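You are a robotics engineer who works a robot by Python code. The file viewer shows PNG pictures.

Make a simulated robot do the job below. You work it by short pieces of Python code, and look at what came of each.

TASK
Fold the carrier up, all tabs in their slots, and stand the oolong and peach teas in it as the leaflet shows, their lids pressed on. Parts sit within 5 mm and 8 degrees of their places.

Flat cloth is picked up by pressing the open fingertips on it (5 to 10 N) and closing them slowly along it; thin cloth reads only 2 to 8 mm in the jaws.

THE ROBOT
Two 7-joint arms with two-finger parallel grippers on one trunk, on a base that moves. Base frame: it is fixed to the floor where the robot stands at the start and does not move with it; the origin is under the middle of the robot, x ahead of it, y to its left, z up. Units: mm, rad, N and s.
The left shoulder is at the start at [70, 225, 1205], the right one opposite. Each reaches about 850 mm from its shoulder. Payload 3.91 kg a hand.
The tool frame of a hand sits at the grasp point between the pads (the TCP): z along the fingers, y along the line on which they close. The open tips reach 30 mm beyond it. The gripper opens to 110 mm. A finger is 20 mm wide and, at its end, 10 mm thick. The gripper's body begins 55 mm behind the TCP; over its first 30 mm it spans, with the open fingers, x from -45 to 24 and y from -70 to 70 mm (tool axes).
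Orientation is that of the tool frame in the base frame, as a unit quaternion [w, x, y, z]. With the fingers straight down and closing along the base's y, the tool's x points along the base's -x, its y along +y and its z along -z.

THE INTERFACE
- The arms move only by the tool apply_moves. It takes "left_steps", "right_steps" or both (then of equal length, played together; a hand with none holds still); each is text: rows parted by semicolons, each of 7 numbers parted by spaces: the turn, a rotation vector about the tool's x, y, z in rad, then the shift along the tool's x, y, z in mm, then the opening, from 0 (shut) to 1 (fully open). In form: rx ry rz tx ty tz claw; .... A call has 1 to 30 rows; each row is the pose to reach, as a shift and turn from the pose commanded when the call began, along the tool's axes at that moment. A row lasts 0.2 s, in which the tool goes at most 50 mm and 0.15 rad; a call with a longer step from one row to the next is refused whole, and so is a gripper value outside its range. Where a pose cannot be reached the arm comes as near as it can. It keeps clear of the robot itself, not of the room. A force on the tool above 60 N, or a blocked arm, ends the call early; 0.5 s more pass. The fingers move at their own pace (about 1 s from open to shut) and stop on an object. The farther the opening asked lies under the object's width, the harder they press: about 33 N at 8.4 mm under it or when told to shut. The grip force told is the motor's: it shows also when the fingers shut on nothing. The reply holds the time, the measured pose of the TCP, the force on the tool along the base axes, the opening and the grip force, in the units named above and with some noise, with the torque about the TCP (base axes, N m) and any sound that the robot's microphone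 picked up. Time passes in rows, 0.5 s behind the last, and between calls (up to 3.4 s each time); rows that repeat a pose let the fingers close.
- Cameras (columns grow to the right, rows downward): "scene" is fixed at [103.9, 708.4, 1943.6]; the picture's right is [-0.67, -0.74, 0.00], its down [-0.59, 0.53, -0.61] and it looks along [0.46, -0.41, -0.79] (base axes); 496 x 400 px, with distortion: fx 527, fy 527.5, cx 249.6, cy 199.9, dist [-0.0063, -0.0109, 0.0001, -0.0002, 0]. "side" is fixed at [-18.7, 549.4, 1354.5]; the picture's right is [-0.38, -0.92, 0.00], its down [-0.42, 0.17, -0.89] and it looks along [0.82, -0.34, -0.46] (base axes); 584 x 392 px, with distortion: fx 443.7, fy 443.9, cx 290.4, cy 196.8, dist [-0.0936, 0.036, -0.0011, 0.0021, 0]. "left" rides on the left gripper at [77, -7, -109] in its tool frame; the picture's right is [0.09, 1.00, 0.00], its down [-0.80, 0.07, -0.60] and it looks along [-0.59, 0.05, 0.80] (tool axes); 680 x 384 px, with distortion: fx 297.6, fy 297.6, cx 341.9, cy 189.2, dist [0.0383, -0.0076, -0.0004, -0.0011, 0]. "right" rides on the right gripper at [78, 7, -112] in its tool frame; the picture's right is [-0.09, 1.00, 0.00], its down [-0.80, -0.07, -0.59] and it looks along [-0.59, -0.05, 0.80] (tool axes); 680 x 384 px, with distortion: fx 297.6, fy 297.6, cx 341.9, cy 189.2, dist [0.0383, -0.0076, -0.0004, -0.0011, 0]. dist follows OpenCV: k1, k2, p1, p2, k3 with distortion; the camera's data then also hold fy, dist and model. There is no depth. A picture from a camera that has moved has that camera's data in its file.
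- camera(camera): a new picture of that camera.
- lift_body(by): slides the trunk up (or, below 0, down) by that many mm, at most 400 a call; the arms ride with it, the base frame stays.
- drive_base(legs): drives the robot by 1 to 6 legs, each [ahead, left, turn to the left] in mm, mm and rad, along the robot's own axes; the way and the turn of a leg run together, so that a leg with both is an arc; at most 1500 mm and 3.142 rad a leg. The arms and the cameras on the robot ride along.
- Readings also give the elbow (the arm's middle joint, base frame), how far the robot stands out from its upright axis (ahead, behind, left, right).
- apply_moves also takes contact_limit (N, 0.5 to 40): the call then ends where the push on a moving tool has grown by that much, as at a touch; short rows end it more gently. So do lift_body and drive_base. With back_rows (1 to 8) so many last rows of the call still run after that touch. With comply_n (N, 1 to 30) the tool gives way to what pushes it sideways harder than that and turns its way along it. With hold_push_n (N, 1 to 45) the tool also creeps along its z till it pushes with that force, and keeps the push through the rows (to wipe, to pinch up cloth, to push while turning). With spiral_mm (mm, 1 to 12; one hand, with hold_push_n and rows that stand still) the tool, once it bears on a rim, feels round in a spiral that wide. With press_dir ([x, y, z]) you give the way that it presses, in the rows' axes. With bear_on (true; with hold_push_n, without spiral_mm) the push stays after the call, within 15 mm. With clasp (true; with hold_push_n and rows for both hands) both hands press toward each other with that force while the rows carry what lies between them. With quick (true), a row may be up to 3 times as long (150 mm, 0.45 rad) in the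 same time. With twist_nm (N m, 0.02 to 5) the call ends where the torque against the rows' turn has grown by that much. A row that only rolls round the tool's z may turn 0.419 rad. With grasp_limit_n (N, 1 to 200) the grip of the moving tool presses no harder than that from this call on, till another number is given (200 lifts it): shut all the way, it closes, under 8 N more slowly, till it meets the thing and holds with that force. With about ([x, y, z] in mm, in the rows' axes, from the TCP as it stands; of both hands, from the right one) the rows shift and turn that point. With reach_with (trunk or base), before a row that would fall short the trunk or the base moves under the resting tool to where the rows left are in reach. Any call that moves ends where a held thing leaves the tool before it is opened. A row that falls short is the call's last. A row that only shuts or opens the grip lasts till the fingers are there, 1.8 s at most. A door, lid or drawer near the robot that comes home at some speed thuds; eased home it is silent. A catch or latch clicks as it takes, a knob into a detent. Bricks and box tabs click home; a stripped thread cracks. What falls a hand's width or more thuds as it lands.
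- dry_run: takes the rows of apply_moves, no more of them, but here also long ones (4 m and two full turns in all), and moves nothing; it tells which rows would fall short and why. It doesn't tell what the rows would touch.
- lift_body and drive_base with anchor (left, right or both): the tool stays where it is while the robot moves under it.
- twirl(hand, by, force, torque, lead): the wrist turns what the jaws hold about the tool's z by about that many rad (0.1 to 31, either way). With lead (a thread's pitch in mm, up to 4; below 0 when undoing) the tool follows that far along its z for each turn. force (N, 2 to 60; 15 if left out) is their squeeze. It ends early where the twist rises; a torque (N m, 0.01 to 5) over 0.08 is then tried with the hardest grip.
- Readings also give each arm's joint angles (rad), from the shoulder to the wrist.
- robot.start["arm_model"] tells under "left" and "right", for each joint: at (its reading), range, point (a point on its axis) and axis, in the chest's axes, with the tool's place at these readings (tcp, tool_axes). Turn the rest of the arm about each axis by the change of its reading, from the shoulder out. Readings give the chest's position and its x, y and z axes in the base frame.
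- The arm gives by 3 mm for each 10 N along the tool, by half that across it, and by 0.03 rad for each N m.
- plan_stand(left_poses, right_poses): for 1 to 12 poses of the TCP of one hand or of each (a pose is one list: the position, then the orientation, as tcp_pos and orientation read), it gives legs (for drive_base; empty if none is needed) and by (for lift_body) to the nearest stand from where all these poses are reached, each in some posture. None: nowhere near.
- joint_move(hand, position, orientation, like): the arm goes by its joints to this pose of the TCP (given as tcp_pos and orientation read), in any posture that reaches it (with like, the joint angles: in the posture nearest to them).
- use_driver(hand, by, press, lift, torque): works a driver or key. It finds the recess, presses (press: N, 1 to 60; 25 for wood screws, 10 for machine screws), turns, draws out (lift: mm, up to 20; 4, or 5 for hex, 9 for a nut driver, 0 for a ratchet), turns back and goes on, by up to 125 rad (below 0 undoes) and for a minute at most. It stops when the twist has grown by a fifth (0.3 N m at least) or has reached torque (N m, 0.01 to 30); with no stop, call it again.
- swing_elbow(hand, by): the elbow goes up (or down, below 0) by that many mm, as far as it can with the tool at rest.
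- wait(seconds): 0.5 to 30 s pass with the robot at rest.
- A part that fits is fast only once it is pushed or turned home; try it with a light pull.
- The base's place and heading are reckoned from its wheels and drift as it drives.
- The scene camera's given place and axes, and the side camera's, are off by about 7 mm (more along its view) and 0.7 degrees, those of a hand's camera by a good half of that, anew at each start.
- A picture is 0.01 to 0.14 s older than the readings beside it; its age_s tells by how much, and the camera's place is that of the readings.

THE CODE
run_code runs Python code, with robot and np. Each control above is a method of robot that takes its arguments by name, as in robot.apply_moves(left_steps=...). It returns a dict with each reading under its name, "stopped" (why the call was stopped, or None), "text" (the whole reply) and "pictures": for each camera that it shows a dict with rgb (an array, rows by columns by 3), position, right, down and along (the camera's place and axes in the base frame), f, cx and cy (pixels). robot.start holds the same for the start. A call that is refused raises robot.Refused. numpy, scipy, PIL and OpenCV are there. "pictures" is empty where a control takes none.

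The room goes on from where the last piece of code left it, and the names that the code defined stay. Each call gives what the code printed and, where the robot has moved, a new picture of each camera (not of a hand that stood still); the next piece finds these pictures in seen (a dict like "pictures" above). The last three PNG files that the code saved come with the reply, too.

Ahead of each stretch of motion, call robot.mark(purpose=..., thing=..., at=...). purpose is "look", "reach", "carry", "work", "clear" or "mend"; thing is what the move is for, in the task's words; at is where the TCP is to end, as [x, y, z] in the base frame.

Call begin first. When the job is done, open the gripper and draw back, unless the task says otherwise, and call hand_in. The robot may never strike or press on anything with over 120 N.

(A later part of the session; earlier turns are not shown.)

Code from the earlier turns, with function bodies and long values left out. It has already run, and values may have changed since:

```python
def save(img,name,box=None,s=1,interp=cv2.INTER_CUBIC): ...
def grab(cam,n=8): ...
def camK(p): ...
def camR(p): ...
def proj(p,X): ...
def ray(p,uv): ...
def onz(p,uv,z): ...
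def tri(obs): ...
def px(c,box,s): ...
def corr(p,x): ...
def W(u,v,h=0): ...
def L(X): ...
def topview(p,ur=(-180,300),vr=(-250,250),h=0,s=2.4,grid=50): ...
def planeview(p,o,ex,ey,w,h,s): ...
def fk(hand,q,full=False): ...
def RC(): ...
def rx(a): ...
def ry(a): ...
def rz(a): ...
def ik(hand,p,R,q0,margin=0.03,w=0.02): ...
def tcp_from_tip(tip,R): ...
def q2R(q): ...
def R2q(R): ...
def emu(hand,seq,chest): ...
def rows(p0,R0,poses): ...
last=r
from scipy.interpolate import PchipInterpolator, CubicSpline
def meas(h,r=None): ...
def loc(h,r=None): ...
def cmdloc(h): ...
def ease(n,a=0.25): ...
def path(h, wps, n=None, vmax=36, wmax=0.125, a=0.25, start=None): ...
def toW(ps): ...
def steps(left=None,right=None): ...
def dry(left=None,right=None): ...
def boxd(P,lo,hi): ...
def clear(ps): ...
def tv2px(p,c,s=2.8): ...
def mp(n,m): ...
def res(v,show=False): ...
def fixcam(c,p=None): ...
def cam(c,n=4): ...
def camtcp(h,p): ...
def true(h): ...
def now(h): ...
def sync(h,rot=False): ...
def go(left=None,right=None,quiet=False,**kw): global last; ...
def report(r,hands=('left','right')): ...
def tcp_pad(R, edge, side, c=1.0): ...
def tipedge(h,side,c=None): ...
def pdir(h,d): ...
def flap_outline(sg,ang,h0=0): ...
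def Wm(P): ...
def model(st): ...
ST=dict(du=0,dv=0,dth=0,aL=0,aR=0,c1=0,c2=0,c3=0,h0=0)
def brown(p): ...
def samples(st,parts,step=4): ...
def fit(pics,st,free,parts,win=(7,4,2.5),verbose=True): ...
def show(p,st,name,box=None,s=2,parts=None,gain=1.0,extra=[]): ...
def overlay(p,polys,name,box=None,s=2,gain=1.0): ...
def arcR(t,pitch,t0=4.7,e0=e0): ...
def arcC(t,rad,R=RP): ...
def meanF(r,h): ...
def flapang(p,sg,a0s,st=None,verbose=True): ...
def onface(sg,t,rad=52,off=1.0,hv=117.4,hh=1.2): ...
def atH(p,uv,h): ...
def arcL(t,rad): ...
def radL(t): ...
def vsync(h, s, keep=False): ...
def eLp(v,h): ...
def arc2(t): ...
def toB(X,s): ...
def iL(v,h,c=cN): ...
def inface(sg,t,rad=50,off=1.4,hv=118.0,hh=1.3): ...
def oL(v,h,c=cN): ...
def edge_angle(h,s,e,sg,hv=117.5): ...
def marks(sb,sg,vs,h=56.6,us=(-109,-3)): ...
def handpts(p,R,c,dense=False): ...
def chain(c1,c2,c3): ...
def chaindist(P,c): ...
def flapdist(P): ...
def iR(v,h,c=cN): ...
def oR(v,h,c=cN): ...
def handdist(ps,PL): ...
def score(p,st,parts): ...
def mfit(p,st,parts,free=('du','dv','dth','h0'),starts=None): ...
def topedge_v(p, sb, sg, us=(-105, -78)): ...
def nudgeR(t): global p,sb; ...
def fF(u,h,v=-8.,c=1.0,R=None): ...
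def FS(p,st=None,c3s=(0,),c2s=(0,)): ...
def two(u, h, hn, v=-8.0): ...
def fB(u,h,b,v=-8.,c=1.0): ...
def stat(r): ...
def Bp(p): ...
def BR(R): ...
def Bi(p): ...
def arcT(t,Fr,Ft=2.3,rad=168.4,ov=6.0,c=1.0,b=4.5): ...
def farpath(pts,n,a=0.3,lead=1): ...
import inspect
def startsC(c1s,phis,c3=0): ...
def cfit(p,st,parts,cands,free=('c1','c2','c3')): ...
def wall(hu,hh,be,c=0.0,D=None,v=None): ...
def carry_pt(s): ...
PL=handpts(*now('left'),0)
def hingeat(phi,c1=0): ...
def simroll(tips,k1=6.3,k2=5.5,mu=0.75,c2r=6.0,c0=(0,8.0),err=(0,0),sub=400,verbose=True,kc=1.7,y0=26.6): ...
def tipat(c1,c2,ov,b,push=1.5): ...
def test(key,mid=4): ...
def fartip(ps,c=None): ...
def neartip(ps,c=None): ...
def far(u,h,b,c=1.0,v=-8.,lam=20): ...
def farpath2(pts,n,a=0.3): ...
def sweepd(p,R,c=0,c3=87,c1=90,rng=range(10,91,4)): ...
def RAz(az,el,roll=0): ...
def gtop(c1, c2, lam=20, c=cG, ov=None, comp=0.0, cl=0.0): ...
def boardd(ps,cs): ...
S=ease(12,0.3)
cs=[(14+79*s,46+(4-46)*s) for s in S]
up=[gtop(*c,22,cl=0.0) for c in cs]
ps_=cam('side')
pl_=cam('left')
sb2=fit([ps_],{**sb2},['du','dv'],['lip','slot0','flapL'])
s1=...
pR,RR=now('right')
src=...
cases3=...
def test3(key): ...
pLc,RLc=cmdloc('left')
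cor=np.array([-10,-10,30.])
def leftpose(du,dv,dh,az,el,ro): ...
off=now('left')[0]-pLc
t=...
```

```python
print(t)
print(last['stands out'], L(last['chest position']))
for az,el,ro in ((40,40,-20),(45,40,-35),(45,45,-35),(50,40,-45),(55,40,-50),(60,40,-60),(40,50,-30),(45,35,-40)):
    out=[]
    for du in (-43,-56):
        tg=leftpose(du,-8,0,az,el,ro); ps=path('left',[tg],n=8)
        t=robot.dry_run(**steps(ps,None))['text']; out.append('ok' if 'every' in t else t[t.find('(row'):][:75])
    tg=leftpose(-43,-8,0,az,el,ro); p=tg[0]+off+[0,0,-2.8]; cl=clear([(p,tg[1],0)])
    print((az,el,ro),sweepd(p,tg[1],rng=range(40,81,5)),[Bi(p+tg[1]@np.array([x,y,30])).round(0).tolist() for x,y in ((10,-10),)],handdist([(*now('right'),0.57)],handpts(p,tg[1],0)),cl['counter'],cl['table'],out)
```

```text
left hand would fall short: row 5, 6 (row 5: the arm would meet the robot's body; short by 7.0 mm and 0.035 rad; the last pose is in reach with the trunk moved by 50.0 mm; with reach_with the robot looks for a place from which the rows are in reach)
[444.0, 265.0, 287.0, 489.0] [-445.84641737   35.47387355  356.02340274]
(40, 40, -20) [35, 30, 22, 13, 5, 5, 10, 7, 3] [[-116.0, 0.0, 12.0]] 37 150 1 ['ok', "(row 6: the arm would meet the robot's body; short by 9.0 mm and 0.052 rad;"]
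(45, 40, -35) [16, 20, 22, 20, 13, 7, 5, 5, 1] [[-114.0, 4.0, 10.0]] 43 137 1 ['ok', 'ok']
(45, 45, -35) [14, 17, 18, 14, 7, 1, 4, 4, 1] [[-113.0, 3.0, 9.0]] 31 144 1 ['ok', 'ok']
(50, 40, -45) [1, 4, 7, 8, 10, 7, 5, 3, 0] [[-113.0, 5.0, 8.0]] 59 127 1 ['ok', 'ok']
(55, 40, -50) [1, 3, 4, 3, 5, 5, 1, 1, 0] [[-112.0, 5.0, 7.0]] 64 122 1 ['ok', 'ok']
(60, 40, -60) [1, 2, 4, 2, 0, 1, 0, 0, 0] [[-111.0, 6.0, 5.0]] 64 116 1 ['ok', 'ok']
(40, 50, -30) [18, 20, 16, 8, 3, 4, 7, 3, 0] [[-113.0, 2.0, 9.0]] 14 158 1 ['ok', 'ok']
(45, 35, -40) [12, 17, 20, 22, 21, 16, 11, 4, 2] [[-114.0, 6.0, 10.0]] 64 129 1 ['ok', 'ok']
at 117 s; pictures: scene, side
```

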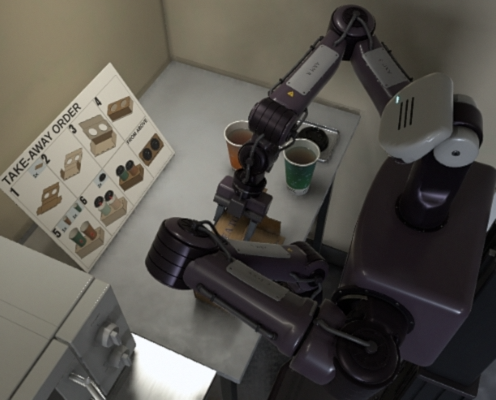

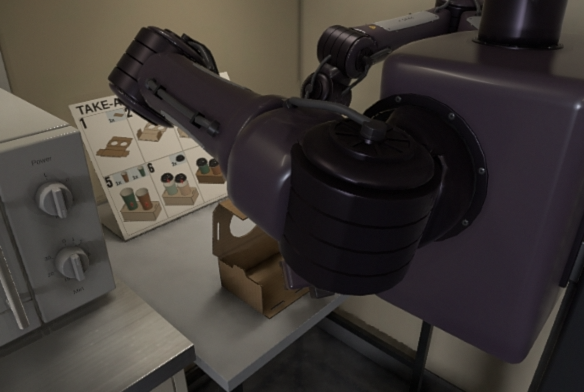

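```python
def bodytable(p,R):
    H=handpts(p,R,0); Hl=(H-p)@R; H=H[Hl[:,2]<-54]; return round(float(boxd(H,(-185,-620,-30),(460,253,0))),1), round(float(H[:,2].min()),1)
for az,el,ro in ((45,40,-35),(45,35,-40),(42,38,-30),(43,40,-30),(43,38,-33),(40,37,-28),(42,36,-28),(44,38,-28)):
    out=[]
    for du in (-43,-52,-58):
        tg=leftpose(du,-8,0,az,el,ro); ps=path('left',[tg],n=8)
        t=robot.dry_run(**steps(ps,None))['text']; out.append('ok' if 'every' in t else t[t.find('short by'):][:18])
    tg=leftpose(-43,-8,0,az,el,ro); p=tg[0]+off+[0,0,-2.8]
    print((az,el,ro),sweepd(p,tg[1],rng=range(40,81,5)),bodytable(p,tg[1]),handdist([(*now('right'),0.57)],handpts(p,tg[1],0)),out)
```

```text
(45, 40, -35) [16, 20, 22, 20, 13, 7, 5, 5, 1] (10.7, 3.8) 43 ['ok', 'ok', 'ok']
(45, 35, -40) [12, 17, 20, 22, 21, 16, 11, 4, 2] (4.6, -7.3) 64 ['ok', 'ok', 'ok']
(42, 38, -30) [25, 29, 31, 23, 15, 8, 9, 7, 2] (10.4, 2.3) 44 ['ok', 'ok', 'short by 7.0 mm an']
(43, 40, -30) [23, 27, 26, 19, 11, 4, 7, 6, 1] (10.2, 6.0) 37 ['ok', 'ok', 'short by 4.0 mm an']
(43, 38, -33) [21, 25, 28, 23, 16, 10, 8, 6, 1] (10.2, 1.0) 46 ['ok', 'ok', 'ok']
(40, 37, -28) [29, 33, 34, 25, 17, 10, 12, 8, 2] (11.4, 1.5) 46 ['ok', 'ok', 'short by 5.0 mm an']
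(42, 36, -28) [28, 32, 33, 24, 16, 8, 9, 8, 2] (8.3, -0.3) 49 ['ok', 'ok', 'ok']
(44, 38, -28) [25, 29, 26, 19, 11, 3, 6, 7, 2] (5.8, 3.3) 42 ['ok', 'ok', 'ok']
at 117 s; pictures: scene, side
```

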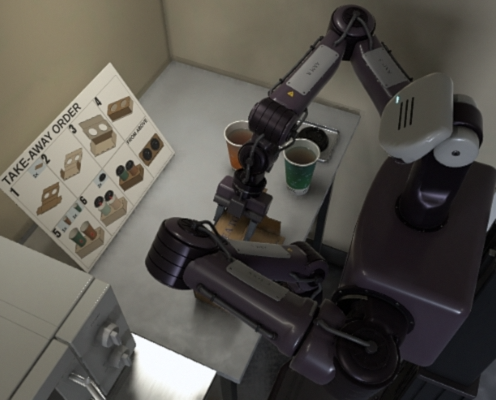

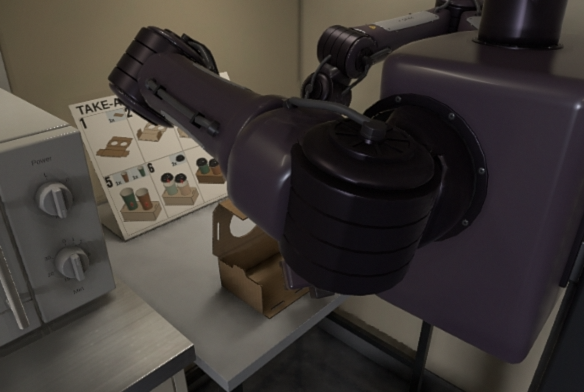

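```python
def leftpath(keys,n,a=0.3):
    K=np.array(keys,float); d=np.r_[0,np.cumsum(np.linalg.norm(np.diff(K,axis=0),axis=1))]
    return [leftpose(*q) for q in PchipInterpolator(d,K)(np.clip(ease(n,a)*d[-1],0,d[-1]))]
pl=leftpath([(0,0,0,30,40,0),(-21,-6,0,33,39.5,-9),(-42,-8,0,40,38,-28)],9)
print([bodytable(p+off+[0,0,-2.8],R)[0] for p,R,c in pl],[round(flapdist(np.array([Bi(x) for x in handpts(p+off,R,0)]))) for p,R,c in pl],[handdist([(*now('right'),0.57)],handpts(p+off,R,0)) for p,R,c in pl])
t=robot.dry_run(**steps(pl,None))['text']; print(t); assert 'every' in t
robot.mark(purpose='work',thing='front lip of the carrier',at=[float(x) for x in W(*pl[-1][0])])
r=go(left=pl+[pl[-1]]*2)
ps_=cam('side'); pl_=cam('left'); pr_=cam('right')
sb3=fit([ps_],{**sb2},['du','dv'],['lip','slot0','flapL'])
s1=cfit(ps_,sb3,['topL','holeL','tslotL','frontL','backL'],[dict(c1=a,c2=p-a,c3=87) for a in (76,82,88) for p in (94,98)])
show(ps_,s1,'a.png',(160,110,360,330),4.2,gain=1.7)
show(pl_,{**ST,**{k:s1[k] for k in ('c1','c2','c3')}},'c.png',None,1.7,gain=1.4)
pL,RL=now('left'); print(Bi(pL+RL@cor))
```

```text
[25.0, 23.8, 21.4, 18.3, 14.7, 10.6, 8.2, 10.0, 11.0] [22, 25, 28, 31, 30, 30, 31, 32, 33] [11, 14, 19, 26, 32, 33, 36, 40, 41]
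every row is in reach
t 119.5 stopped None
left tcp [-152.7   12.1   28.5] cmd [-156.    10.2   30.1] drot [-0.53 -1.27 -0.03] F [ 4.1  2.4 20.3] T [-0.13 -0.36  0.09] w 0.1 g 23.3 elbow [-96. 196. 428.] q [ 1.89 -0.18 -2.43  2.4  -0.63 -1.28  0.43]
right tcp [-52.6  -7.9 142.4] cmd [-54.7  -5.5 140.7] drot [-0.06 -0.59  0.14] F [ 2.6 -2.2  1. ] T [ 0.22 -0.26  0.04] w 62.1 g 16.2 elbow [-155. -383.  422.] q [ 1.9   0.77 -1.8   2.23 -1.03  0.09  1.49]
  > left_mean force: [4.12, 4.05, 18.78]
  > right_mean force: [2.3, -0.63, 2.51]
{'du': -31.88, 'dv': -0.48} n 48 med 0.28
cfit {'c1': 75.37, 'c2': 21.79, 'c3': 87.09} 8.5 [[1.6, 169.2], [-59.6, 164.6]]
[-126.48585985    3.93033425   -0.22329192]
at 120 s; pictures: scene, left, side, a.png, c.png
```

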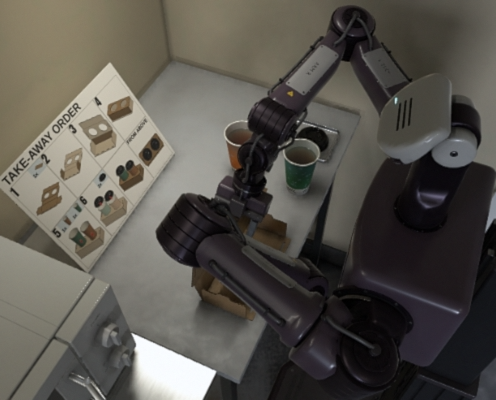

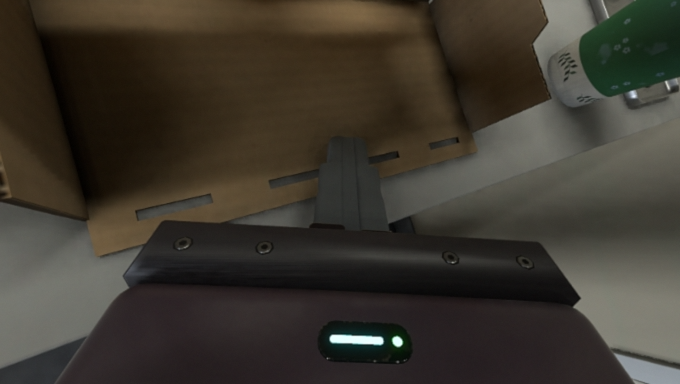

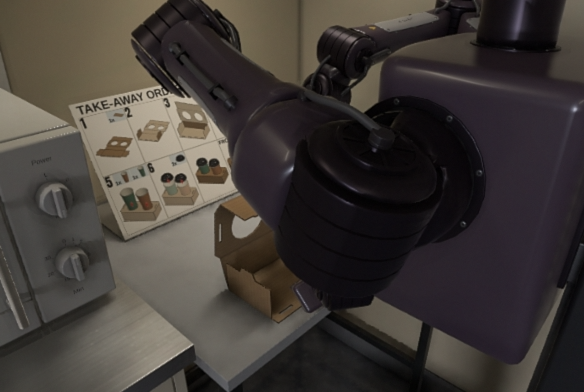

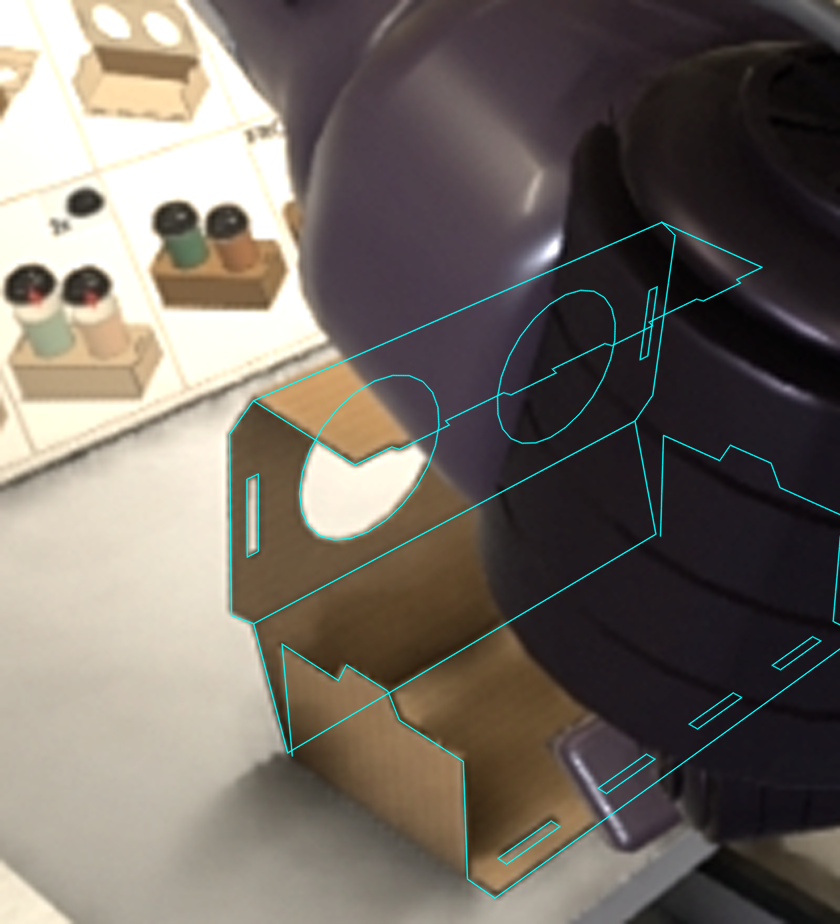

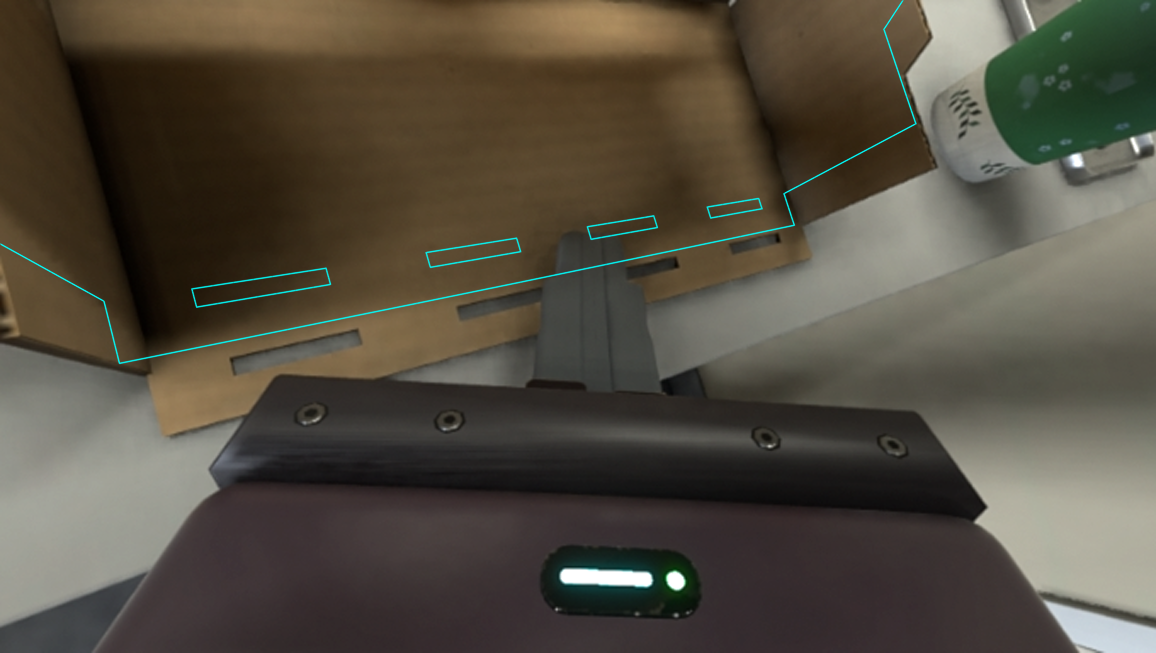

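```python
sL=mfit(pl_,{**ST,'du':-28.5,'dv':-2,'c1':75,'c2':22,'c3':87},['lip','slot0','slot1','slot2','slot3','flapR'])
show(pl_,sL,'c.png',None,1.7,gain=1.5)
ST.update(du=float(sL['du']),dv=float(sL['dv']),dth=float(sL['dth']))
print(Bi(pL+RL@cor)); off=now('left')[0]-cmdloc('left')[0]; print(off)
for az,el,ro in ((43,38,-33),(45,39,-35),(47,39,-35),(50,38,-38)):
    out=[]
    for du in (-60,-64,-68):
        tg=leftpose(du,-8,-2,az,el,ro); ps=path('left',[tg],n=5)
        t=robot.dry_run(**steps(ps,None))['text']; out.append('ok' if 'every' in t else t[t.find('short by'):][:18])
    tg=leftpose(-62,-8,0,az,el,ro); p=tg[0]+off+[0,0,-2.8]
    print((az,el,ro),Bi(p+tg[1]@cor).round(1),bodytable(p,tg[1]),out)
```

```text
mfit {'du': -29.1, 'dv': -2.41, 'dth': 0.24, 'h0': 0.24} 10.1
[-108.50681423    8.01338751   -0.22329192]
[ 3.35410484  1.90461945 -1.54028407]
(43, 38, -33) [-129.1    8.4   -3.4] (20.0, 0.0) ['ok', 'short by 4.0 mm an', 'short by 5.0 mm an']
(45, 39, -35) [-129.1    8.4   -3.4] (19.5, 1.1) ['ok', 'ok', 'short by 5.0 mm an']
(47, 39, -35) [-129.1    8.4   -3.4] (16.7, 1.1) ['short by 4.0 mm an', 'short by 5.0 mm an', 'short by 6.0 mm an']
(50, 38, -38) [-129.1    8.4   -3.4] (13.1, -1.9) ['short by 4.0 mm an', 'short by 8.0 mm an', 'short by 4.0 mm an']
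at 120 s; pictures: scene, side, c.png
```

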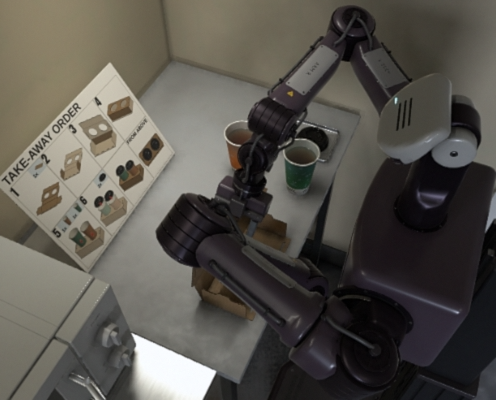

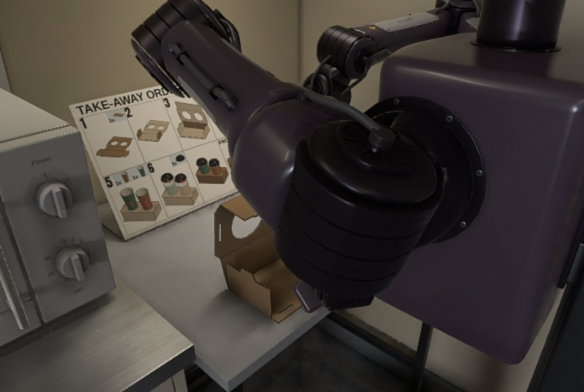

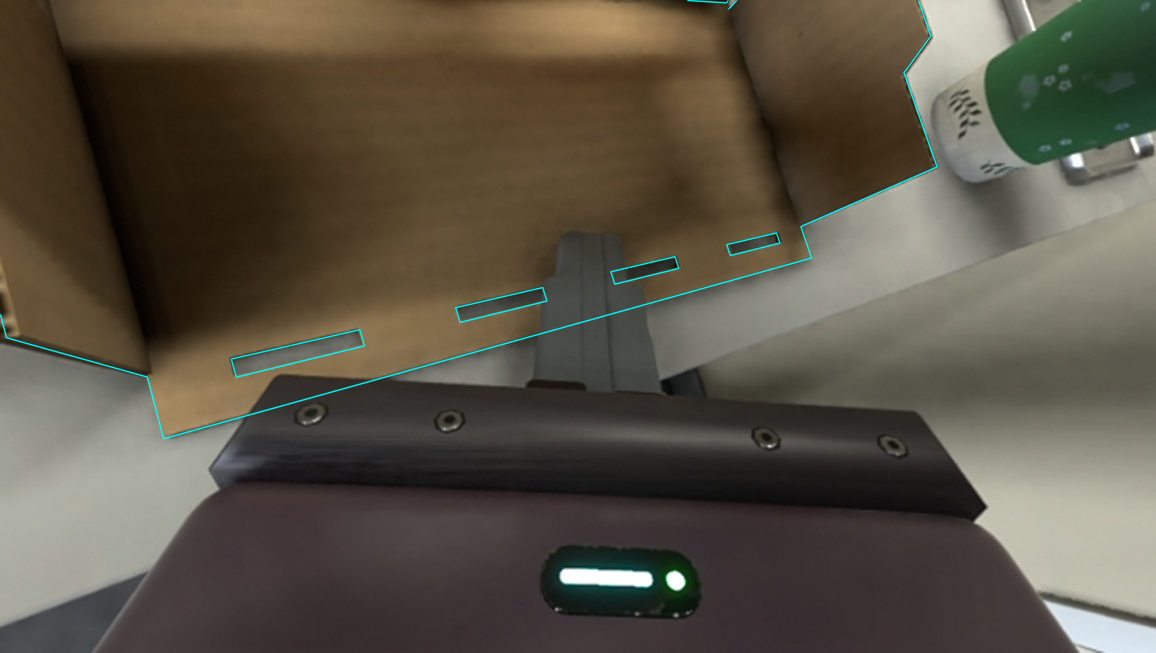

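```python
pl=leftpath([(-42,-8,0,40,38,-28),(-47,-10,-1.5,41.5,38.3,-30),(-63.5,-11,-2,45,39,-35)],6)
pRc,RRc=cmdloc('right')
pr=path('right',[(pRc+np.array([8,-1.5,-2.5]),RRc,0.0)],n=3)
t=robot.dry_run(**steps(pl,pr))['text']; print(t); assert 'every' in t
robot.mark(purpose='work',thing='front lip of the carrier',at=[float(x) for x in W(*pl[-1][0])])
r=go(left=pl+[pl[-1]]*2,right=pr)
ps_=cam('side'); pl_=cam('left'); pr_=cam('right')
sL=mfit(pl_,{**ST,'c1':67,'c2':30,'c3':87},['lip','slot0','slot1','slot2','slot3','flapR'],starts=[dict(),dict(du=-3),dict(du=-6),dict(du=-9),dict(du=3),dict(du=-3,dv=-3)])
show(pl_,sL,'c.png',None,1.7,gain=1.5)
ST.update(du=float(sL['du']),dv=float(sL['dv']),dth=float(sL['dth']))
pL,RL=now('left'); print(Bi(pL+RL@cor))
```

```text
every row is in reach
t 122.2 stopped None
left tcp [-170.1   11.8   28.1] cmd [-175.2    9.1   28.6] drot [-0.96 -1.5   0.38] F [ 8.8  1.1 22.6] T [-0.22 -0.46  0.08] w 0.1 g 22.9 elbow [-115.  162.  459.] q [ 2.   -0.3  -2.55  2.43 -0.22 -1.29  0.32]
right tcp [-45.8  -8.4 137.4] cmd [-46.7  -7.  138.2] drot [-0.16  0.14  0.2 ] F [ 0.2 -1.8 -0.1] T [-0.06  0.03  0.03] w 61.7 g 14.9 elbow [-156. -381.  419.] q [ 1.88  0.76 -1.81  2.2  -1.02  0.09  1.46]
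  > left_mean force: [6.18, 5.38, 23.42]
  > right_mean force: [0.64, -1.95, -0.36]
mfit {'du': -27.94, 'dv': -80.71, 'dth': 0.76, 'h0': -33.63} 3.6
[-128.14939692   85.22329572   -1.12925915]
at 122 s; pictures: scene, right, left, side, c.png
```

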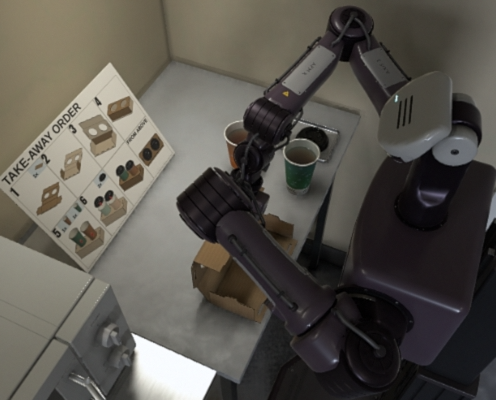

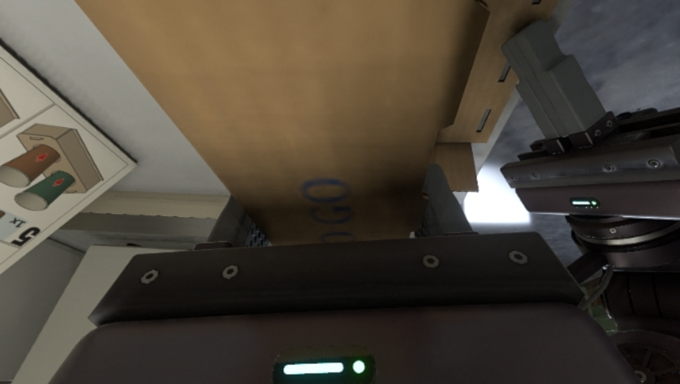

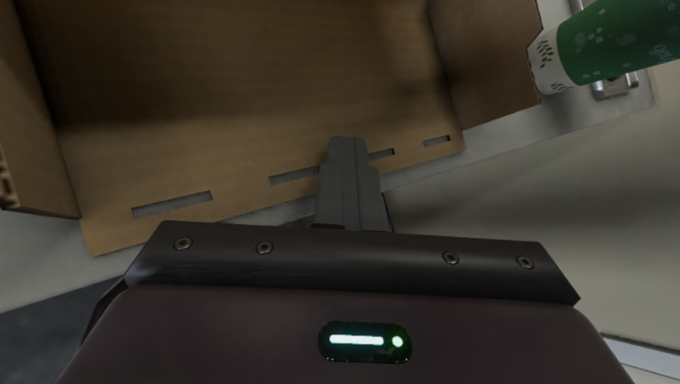

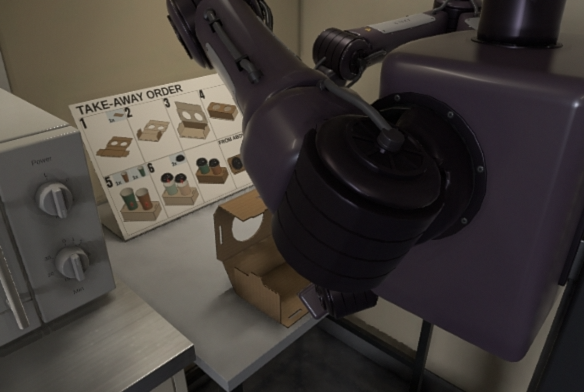

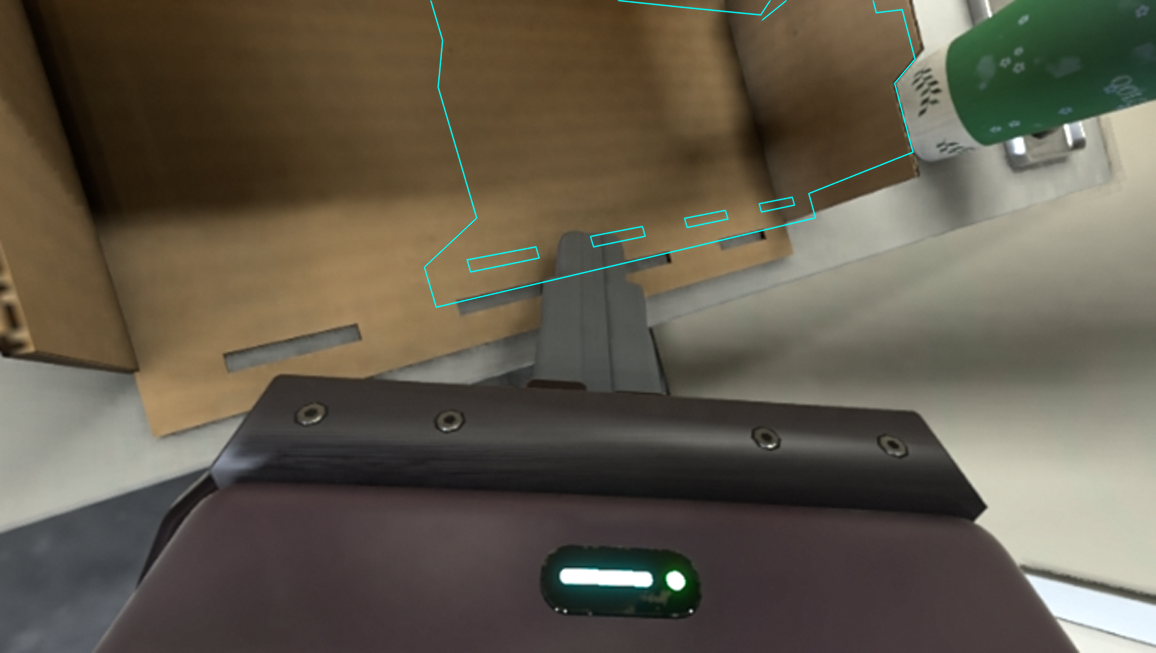

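```python
ST.update(du=-47.,dv=-3.,dth=0.5,h0=0.3)
sL=mfit(pl_,{**ST,'c1':50,'c2':47,'c3':87},['lip','slot0','slot1','slot2','slot3','flapR'],starts=[dict(),dict(du=-3),dict(du=3),dict(dv=-3),dict(dv=3)])
show(pl_,sL,'c.png',None,1.7,gain=1.5)
ST.update(du=float(sL['du']),dv=float(sL['dv']),dth=float(sL['dth']))
pL,RL=now('left'); print(Bi(pL+RL@cor))
sb3=fit([ps_],{**sb2,'du':ST['du']-3,'dv':ST['dv']+2,'dth':ST['dth']},['du','dv','dth'],['lip','slot0','flapL'])
s1=cfit(ps_,sb3,['topL','holeL','tslotL','frontL','backL'],[dict(c1=a,c2=p-a,c3=87) for a in (44,50,56) for p in (94,98)])
show(ps_,s1,'a.png',(160,130,360,350),4.2,gain=1.7)
pR,RR=now('right'); print(Bi(pR+RR@np.array([10,-last['right_gripper_width']/2,30])))
```

```text
mfit {'du': -46.45, 'dv': -3.04, 'dth': 0.82, 'h0': 0.18} 9.7
[-110.660457      7.42443688   -1.12925915]
{'du': -45.91, 'dv': 1.74, 'dth': 1.89} n 23 med 0.26
cfit {'c1': 67.53, 'c2': 23.18, 'c3': 94.21} 8.1 [[21.8, 167.4], [-39.3, 162.1]]
[ 35.02509095  -4.18528668 109.79059764]
at 122 s; pictures: c.png, a.png
```

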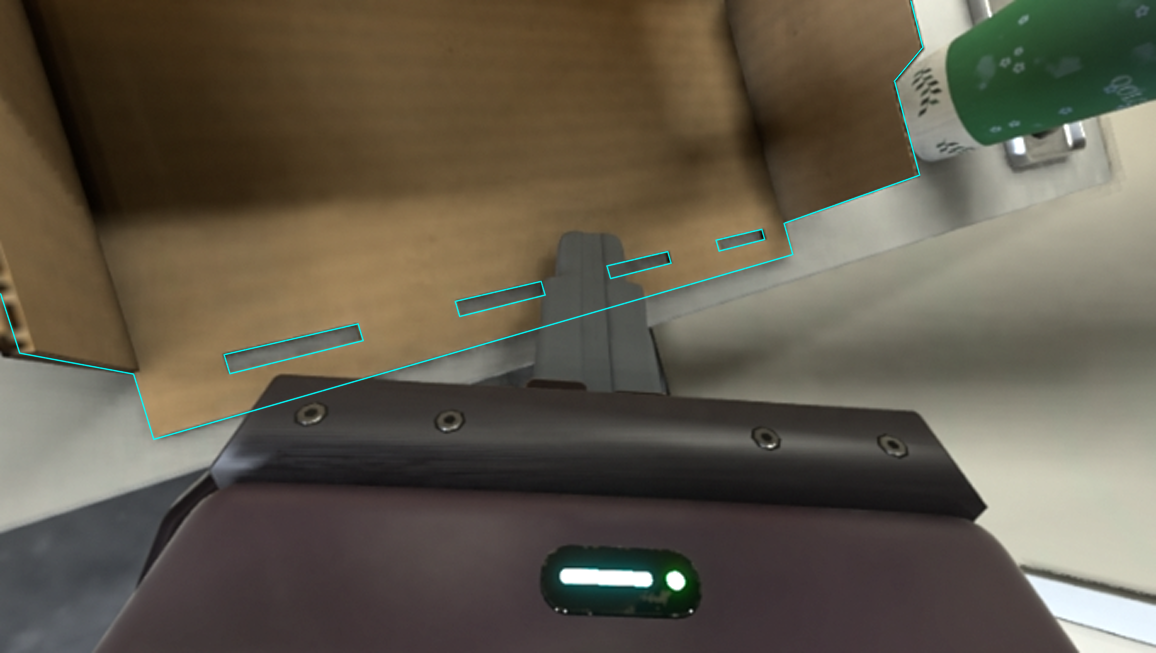

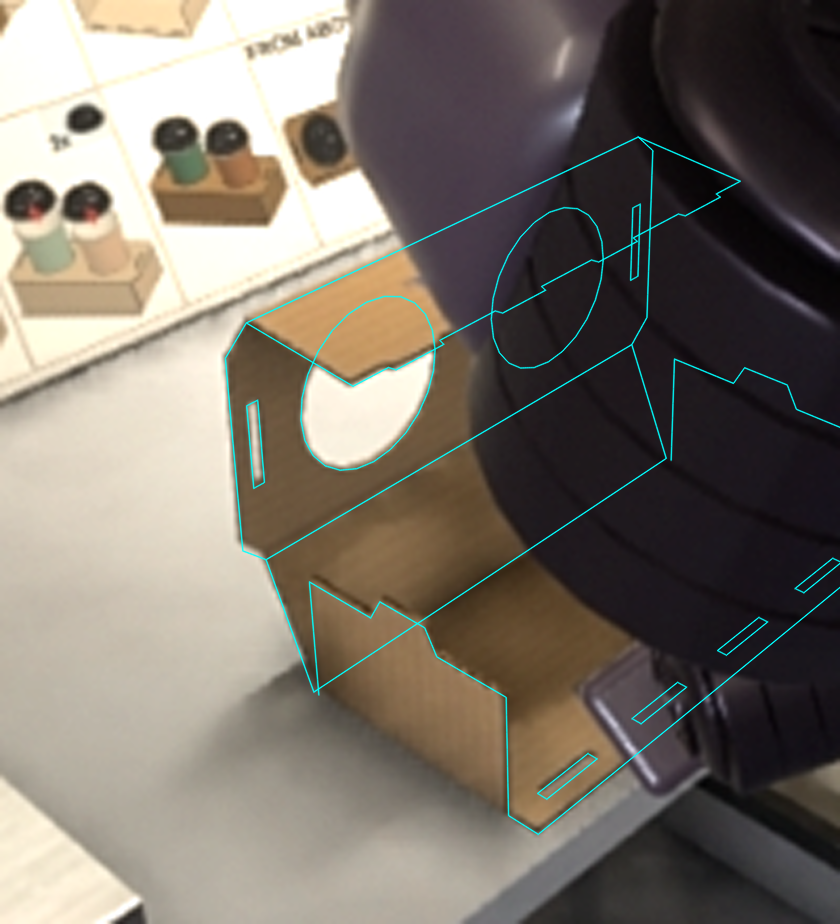

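```python
ST0=dict(ST)
ST.update(du=-10.,dv=-1.5,dth=-0.55)
OV=56.5; cG=61.8/110
tgR=gtop(55,19,22,cl=0.0)
pr=path('right',[tgR],n=7,a=0.35); c0=(*cmdloc('right'),0.0); pr=[c0]+pr
pl=leftpath([(-63.5,-11,-2,45,39,-35),(-63,-11,9,45,39,-35),(-58,-11,14,43.5,38.7,-33),(-52,-11,15,40,38,-28)],8,a=0.2)
pl[0]=leftpose(-63.3,-11,7,45,39,-35); pl[1]=leftpose(-62.5,-11,12.5,44.7,39,-34.6)
for i in range(2,8):
    s=ease(6,0.4)[i-2]; pl[i]=leftpose(-62.5+12.5*s,-11,12.5+2.5*s,44.7-4.7*s,39-s,-34.6+6.6*s)
t=robot.dry_run(**steps(pl,pr))['text']; print(t); assert 'every' in t
robot.mark(purpose='mend',thing='carrier blank',at=[float(x) for x in W(*tgR[0])])
r=go(left=pl,right=pr)
print(now('left')[0]-cmdloc('left')[0]); sync('left')
ps_=cam('side'); pl_=cam('left'); pr_=cam('right')
sL=mfit(pl_,{**ST,'c1':55,'c2':19,'c3':87},['lip','slot0','slot1','slot2','slot3','flapR'],starts=[dict(du=a,dv=b) for a in (-12,-8,-4,0,4,8) for b in (-2,2)])
show(pl_,sL,'c.png',None,1.7,gain=1.5)
sb3=fit([ps_],{**sb2,'du':sL['du']-3,'dv':sL['dv']+2,'dth':sL['dth']},['du','dv'],['lip','slot0','flapL'])
s1=cfit(ps_,sb3,['topL','holeL','tslotL','frontL','backL'],[dict(c1=a,c2=p-a,c3=87) for a in (48,54,60) for p in (72,76)])
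show(ps_,s1,'a.png',(150,120,350,340),4.2,gain=1.7)
```

```text
left hand would fall short: row 1, 2, 3, 4, 5, 6, 7, 8 (row 1: the arm would meet the robot's body; short by 9.0 mm and 0.0 rad; the last pose is in reach with the trunk moved by 50.0 mm; with reach_with the robot looks for a place from which the rows are in reach)
Traceback (most recent call last):
  File "code92", line 11, in <module>
    t=robot.dry_run(**steps(pl,pr))['text']; print(t); assert 'every' in t
                                                              ^^^^^^^^^^^^
AssertionError
at 122 s; pictures: scene, side
```

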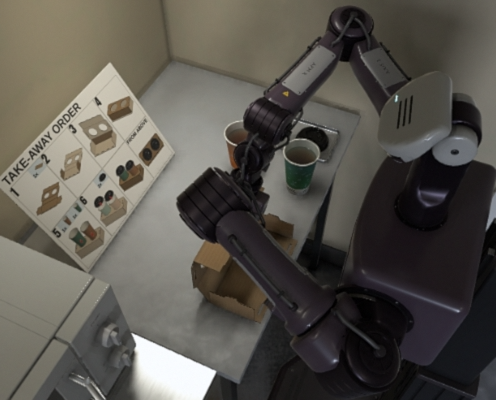

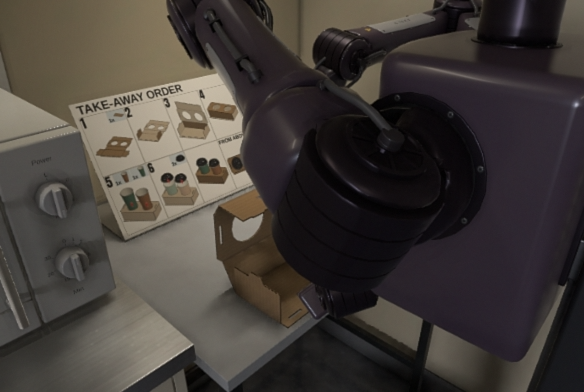

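```python
def trial(pl):
    return robot.dry_run(**steps(pl,pr))['text']
ok=None
for (a1,a2,a3) in ((-57,-52,-46),(-55,-49,-44),(-53,-46,-42),(-50,-44,-40)):
    pl=[leftpose(a1,-11,5,44,39,-34),leftpose(a2,-11,11,43,38.7,-32.5)]
    for s in ease(4,0.4): pl.append(leftpose(a2+(a3-a2)*s,-11,11+2.5*s,43-3*s,38.7-0.7*s,-32.5+4.5*s))
    t=trial(pl); print((a1,a2,a3),t[:150])
    if 'every' in t: ok=pl; break
assert ok
robot.mark(purpose='mend',thing='carrier blank',at=[float(x) for x in W(*tgR[0])])
r=go(left=ok,right=pr)
print(now('left')[0]-cmdloc('left')[0]); sync('left')
ps_=cam('side'); pl_=cam('left'); pr_=cam('right')
sL=mfit(pl_,{**ST,'c1':55,'c2':19,'c3':87},['lip','slot0','slot1','slot2','slot3','flapR'],starts=[dict(du=a,dv=b) for a in (-12,-8,-4,0,4,8) for b in (-2,2)])
show(pl_,sL,'c.png',None,1.7,gain=1.5)
sb3=fit([ps_],{**sb2,'du':sL['du']-3,'dv':sL['dv']+2,'dth':sL['dth']},['du','dv'],['lip','slot0','flapL'])
s1=cfit(ps_,sb3,['topL','holeL','tslotL','frontL','backL'],[dict(c1=a,c2=p-a,c3=87) for a in (48,54,60) for p in (72,76)])
show(ps_,s1,'a.png',(150,120,350,340),4.2,gain=1.7)
```

```text
(-57, -52, -46) left hand would fall short: row 1, 2, 3, 4, 5, 6, 7, 8 (row 1: the arm would meet the robot's body; short by 8.0 mm and 0.017 rad; the last pose is in
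(-55, -49, -44) left hand would fall short: row 1, 2, 3, 4, 5, 6, 7, 8 (row 1: the arm would meet the robot's body; short by 8.0 mm and 0.017 rad; the last pose is in
(-53, -46, -42) every row is in reach
t 124.7 stopped None
left tcp [-157.     8.3   35.8] cmd [-156.     7.2   43.6] drot [-0.87  1.37 -0.02] F [ 0.5 -0.   0.2] T [-0.   -0.03  0.  ] w 0.1 g 23.2 elbow [-91. 230. 436.] q [ 1.9  -0.06 -2.43  2.42 -0.42 -1.24  0.18]
right tcp [ 21.5  -7.  143.1] cmd [ 19.4  -7.7 142.6] drot [ 0.21 -0.2  -0.  ] F [ 0.3 -0.7 -1. ] T [-0.02  0.01  0.  ] w 61.7 g 14.8 elbow [-116. -325.  421.] q [ 1.83  0.54 -1.84  1.64 -1.16  0.61  1.26]
[-0.93547525  1.07557161 -7.72974873]
mfit {'du': 8716.83, 'dv': -1943.43, 'dth': 68.47, 'h0': -38049.19} 10.4
numpy/_core/fromnumeric.py:3860: RuntimeWarning: Mean of empty slice.
  return _methods._mean(a, axis=axis, dtype=dtype,
numpy/_core/_methods.py:144: RuntimeWarning: invalid value encountered in scalar divide
  ret = ret.dtype.type(ret / rcount)
{'du': 8713.83, 'dv': -1941.43} n 0 med nan
cfit {'c1': 48.0, 'c2': 24.0, 'c3': 87.0} 0.0 [[74.6, 151.0], [17.3, 173.0]]
at 125 s; pictures: scene, right, left, side, c.png, a.png
```

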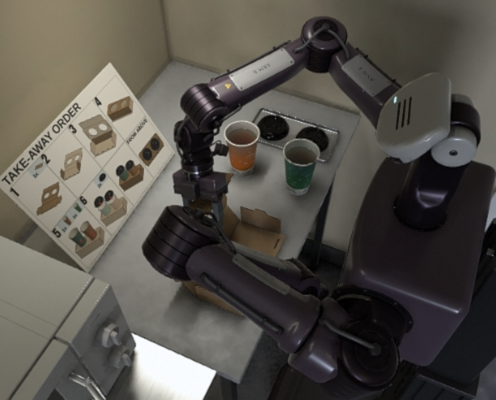

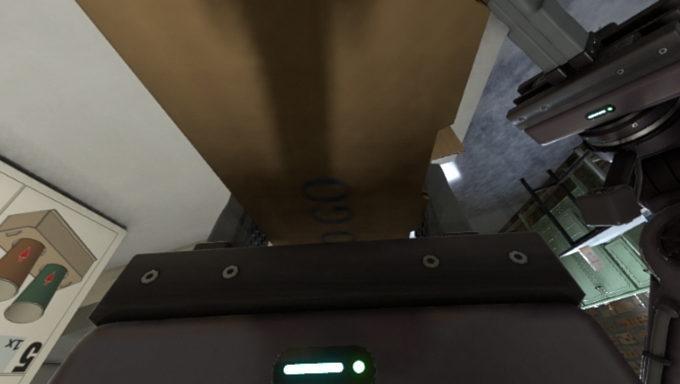

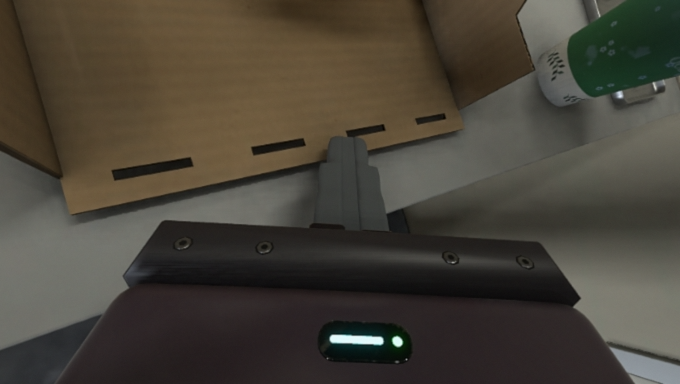

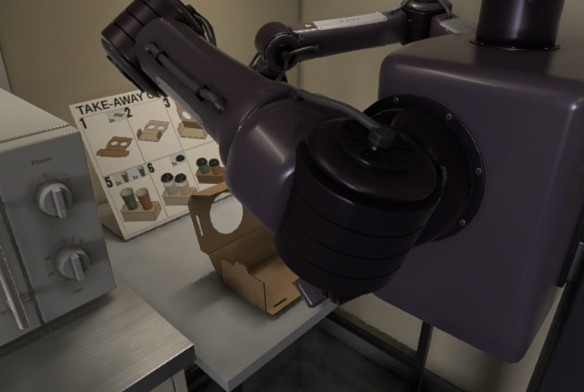

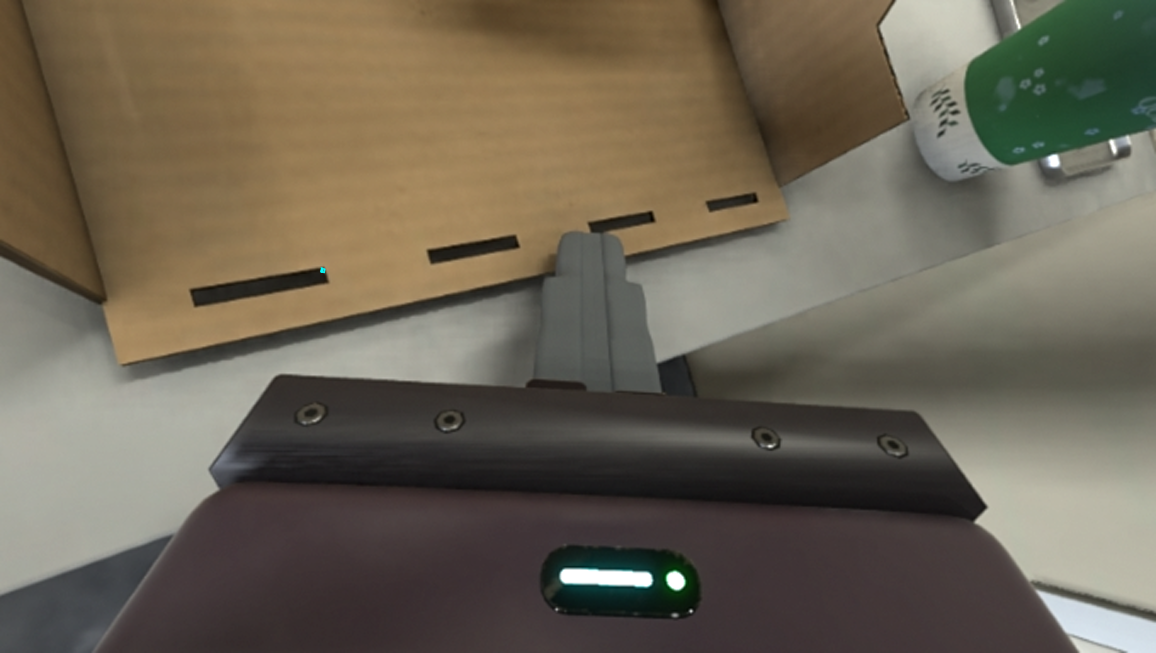

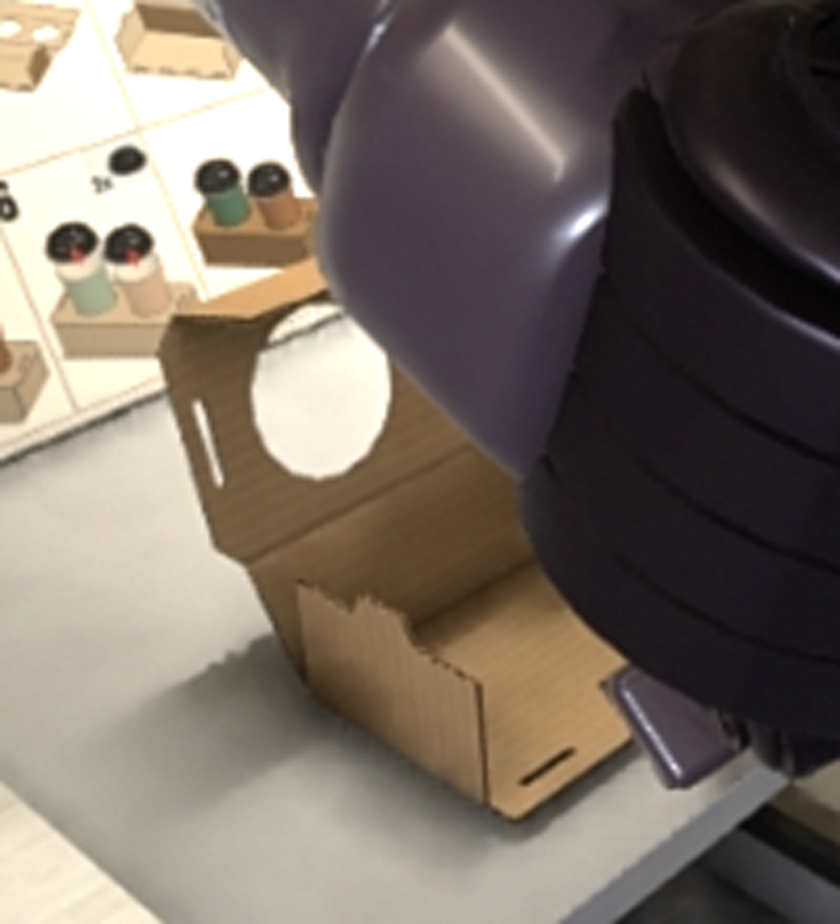

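```python
src=inspect.getsource(model).replace("Rm=rz(st['dth']);","Rm=rz(st['dth'])@ry(st.get('pit',0))@rx(st.get('rol',0));")
exec(src)
def mfit(p,st,parts,free=('du','dv','dth','h0'),starts=None,lim=14):
    starts=starts or [dict(),dict(dv=3),dict(dv=-3),dict(du=3),dict(du=-3),dict(h0=3),dict(h0=-3)]
    best=None
    for d in starts:
        s0={**st,**{k:st[k]+v for k,v in d.items()}}
        try: s=fit([p],s0,list(free),parts,verbose=False)
        except Exception as e: continue
        if max(abs(s[k]-s0[k]) for k in free)>lim: continue
        sc=score(p,s,parts)
        if best is None or sc>best[0]: best=(sc,s)
    print('mfit',{k:round(float(best[1][k]),2) for k in free},round(best[0],1)); return best[1]
base={**ST,'c1':57,'c2':19,'c3':87,'pit':0.0,'rol':0.0}
sL=mfit(pl_,base,['lip','slot0','slot1','slot2','slot3','flapR'],free=('du','dv','dth','h0','pit'),starts=[dict(du=a,dv=b,pit=c) for a in (-8,-4,0,4) for b in (-2,2) for c in (0,2,4)])
show(pl_,sL,'c.png',None,1.7,gain=1.2)
print(model(sL)['lip'].round(1))
s1=mfit(ps_,{**sL,'du':sL['du']-3,'dv':sL['dv']+2,'h0':sL['h0']+3.3},['lip','slot0','flapL','topL','holeL','tslotL','frontL','backL'],free=('du','dv','pit','c1','c2','c3'),starts=[dict(c1=a,c2=-a+b) for a in (-4,0,4) for b in (-2,2)])
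show(ps_,s1,'a.png',(150,120,350,340),4.2,gain=1.7)
pL,RL=now('left'); print((pL+RL@cor).round(1))
```

```text
mfit {'du': -16.63, 'dv': -2.16, 'dth': 0.27, 'h0': -0.68, 'pit': 3.51} 10.9
[[-125.8  115.     6. ]
 [-140.9  114.9    6.9]
 [-139.8 -120.4    6.9]
 [-124.7 -120.4    6. ]]
mfit {'du': -16.73, 'dv': 0.73, 'pit': 1.14, 'c1': 57.38, 'c2': 16.02, 'c3': 75.47} 14.7
[-143.3    1.1    6.5]
at 125 s; pictures: c.png, a.png
```

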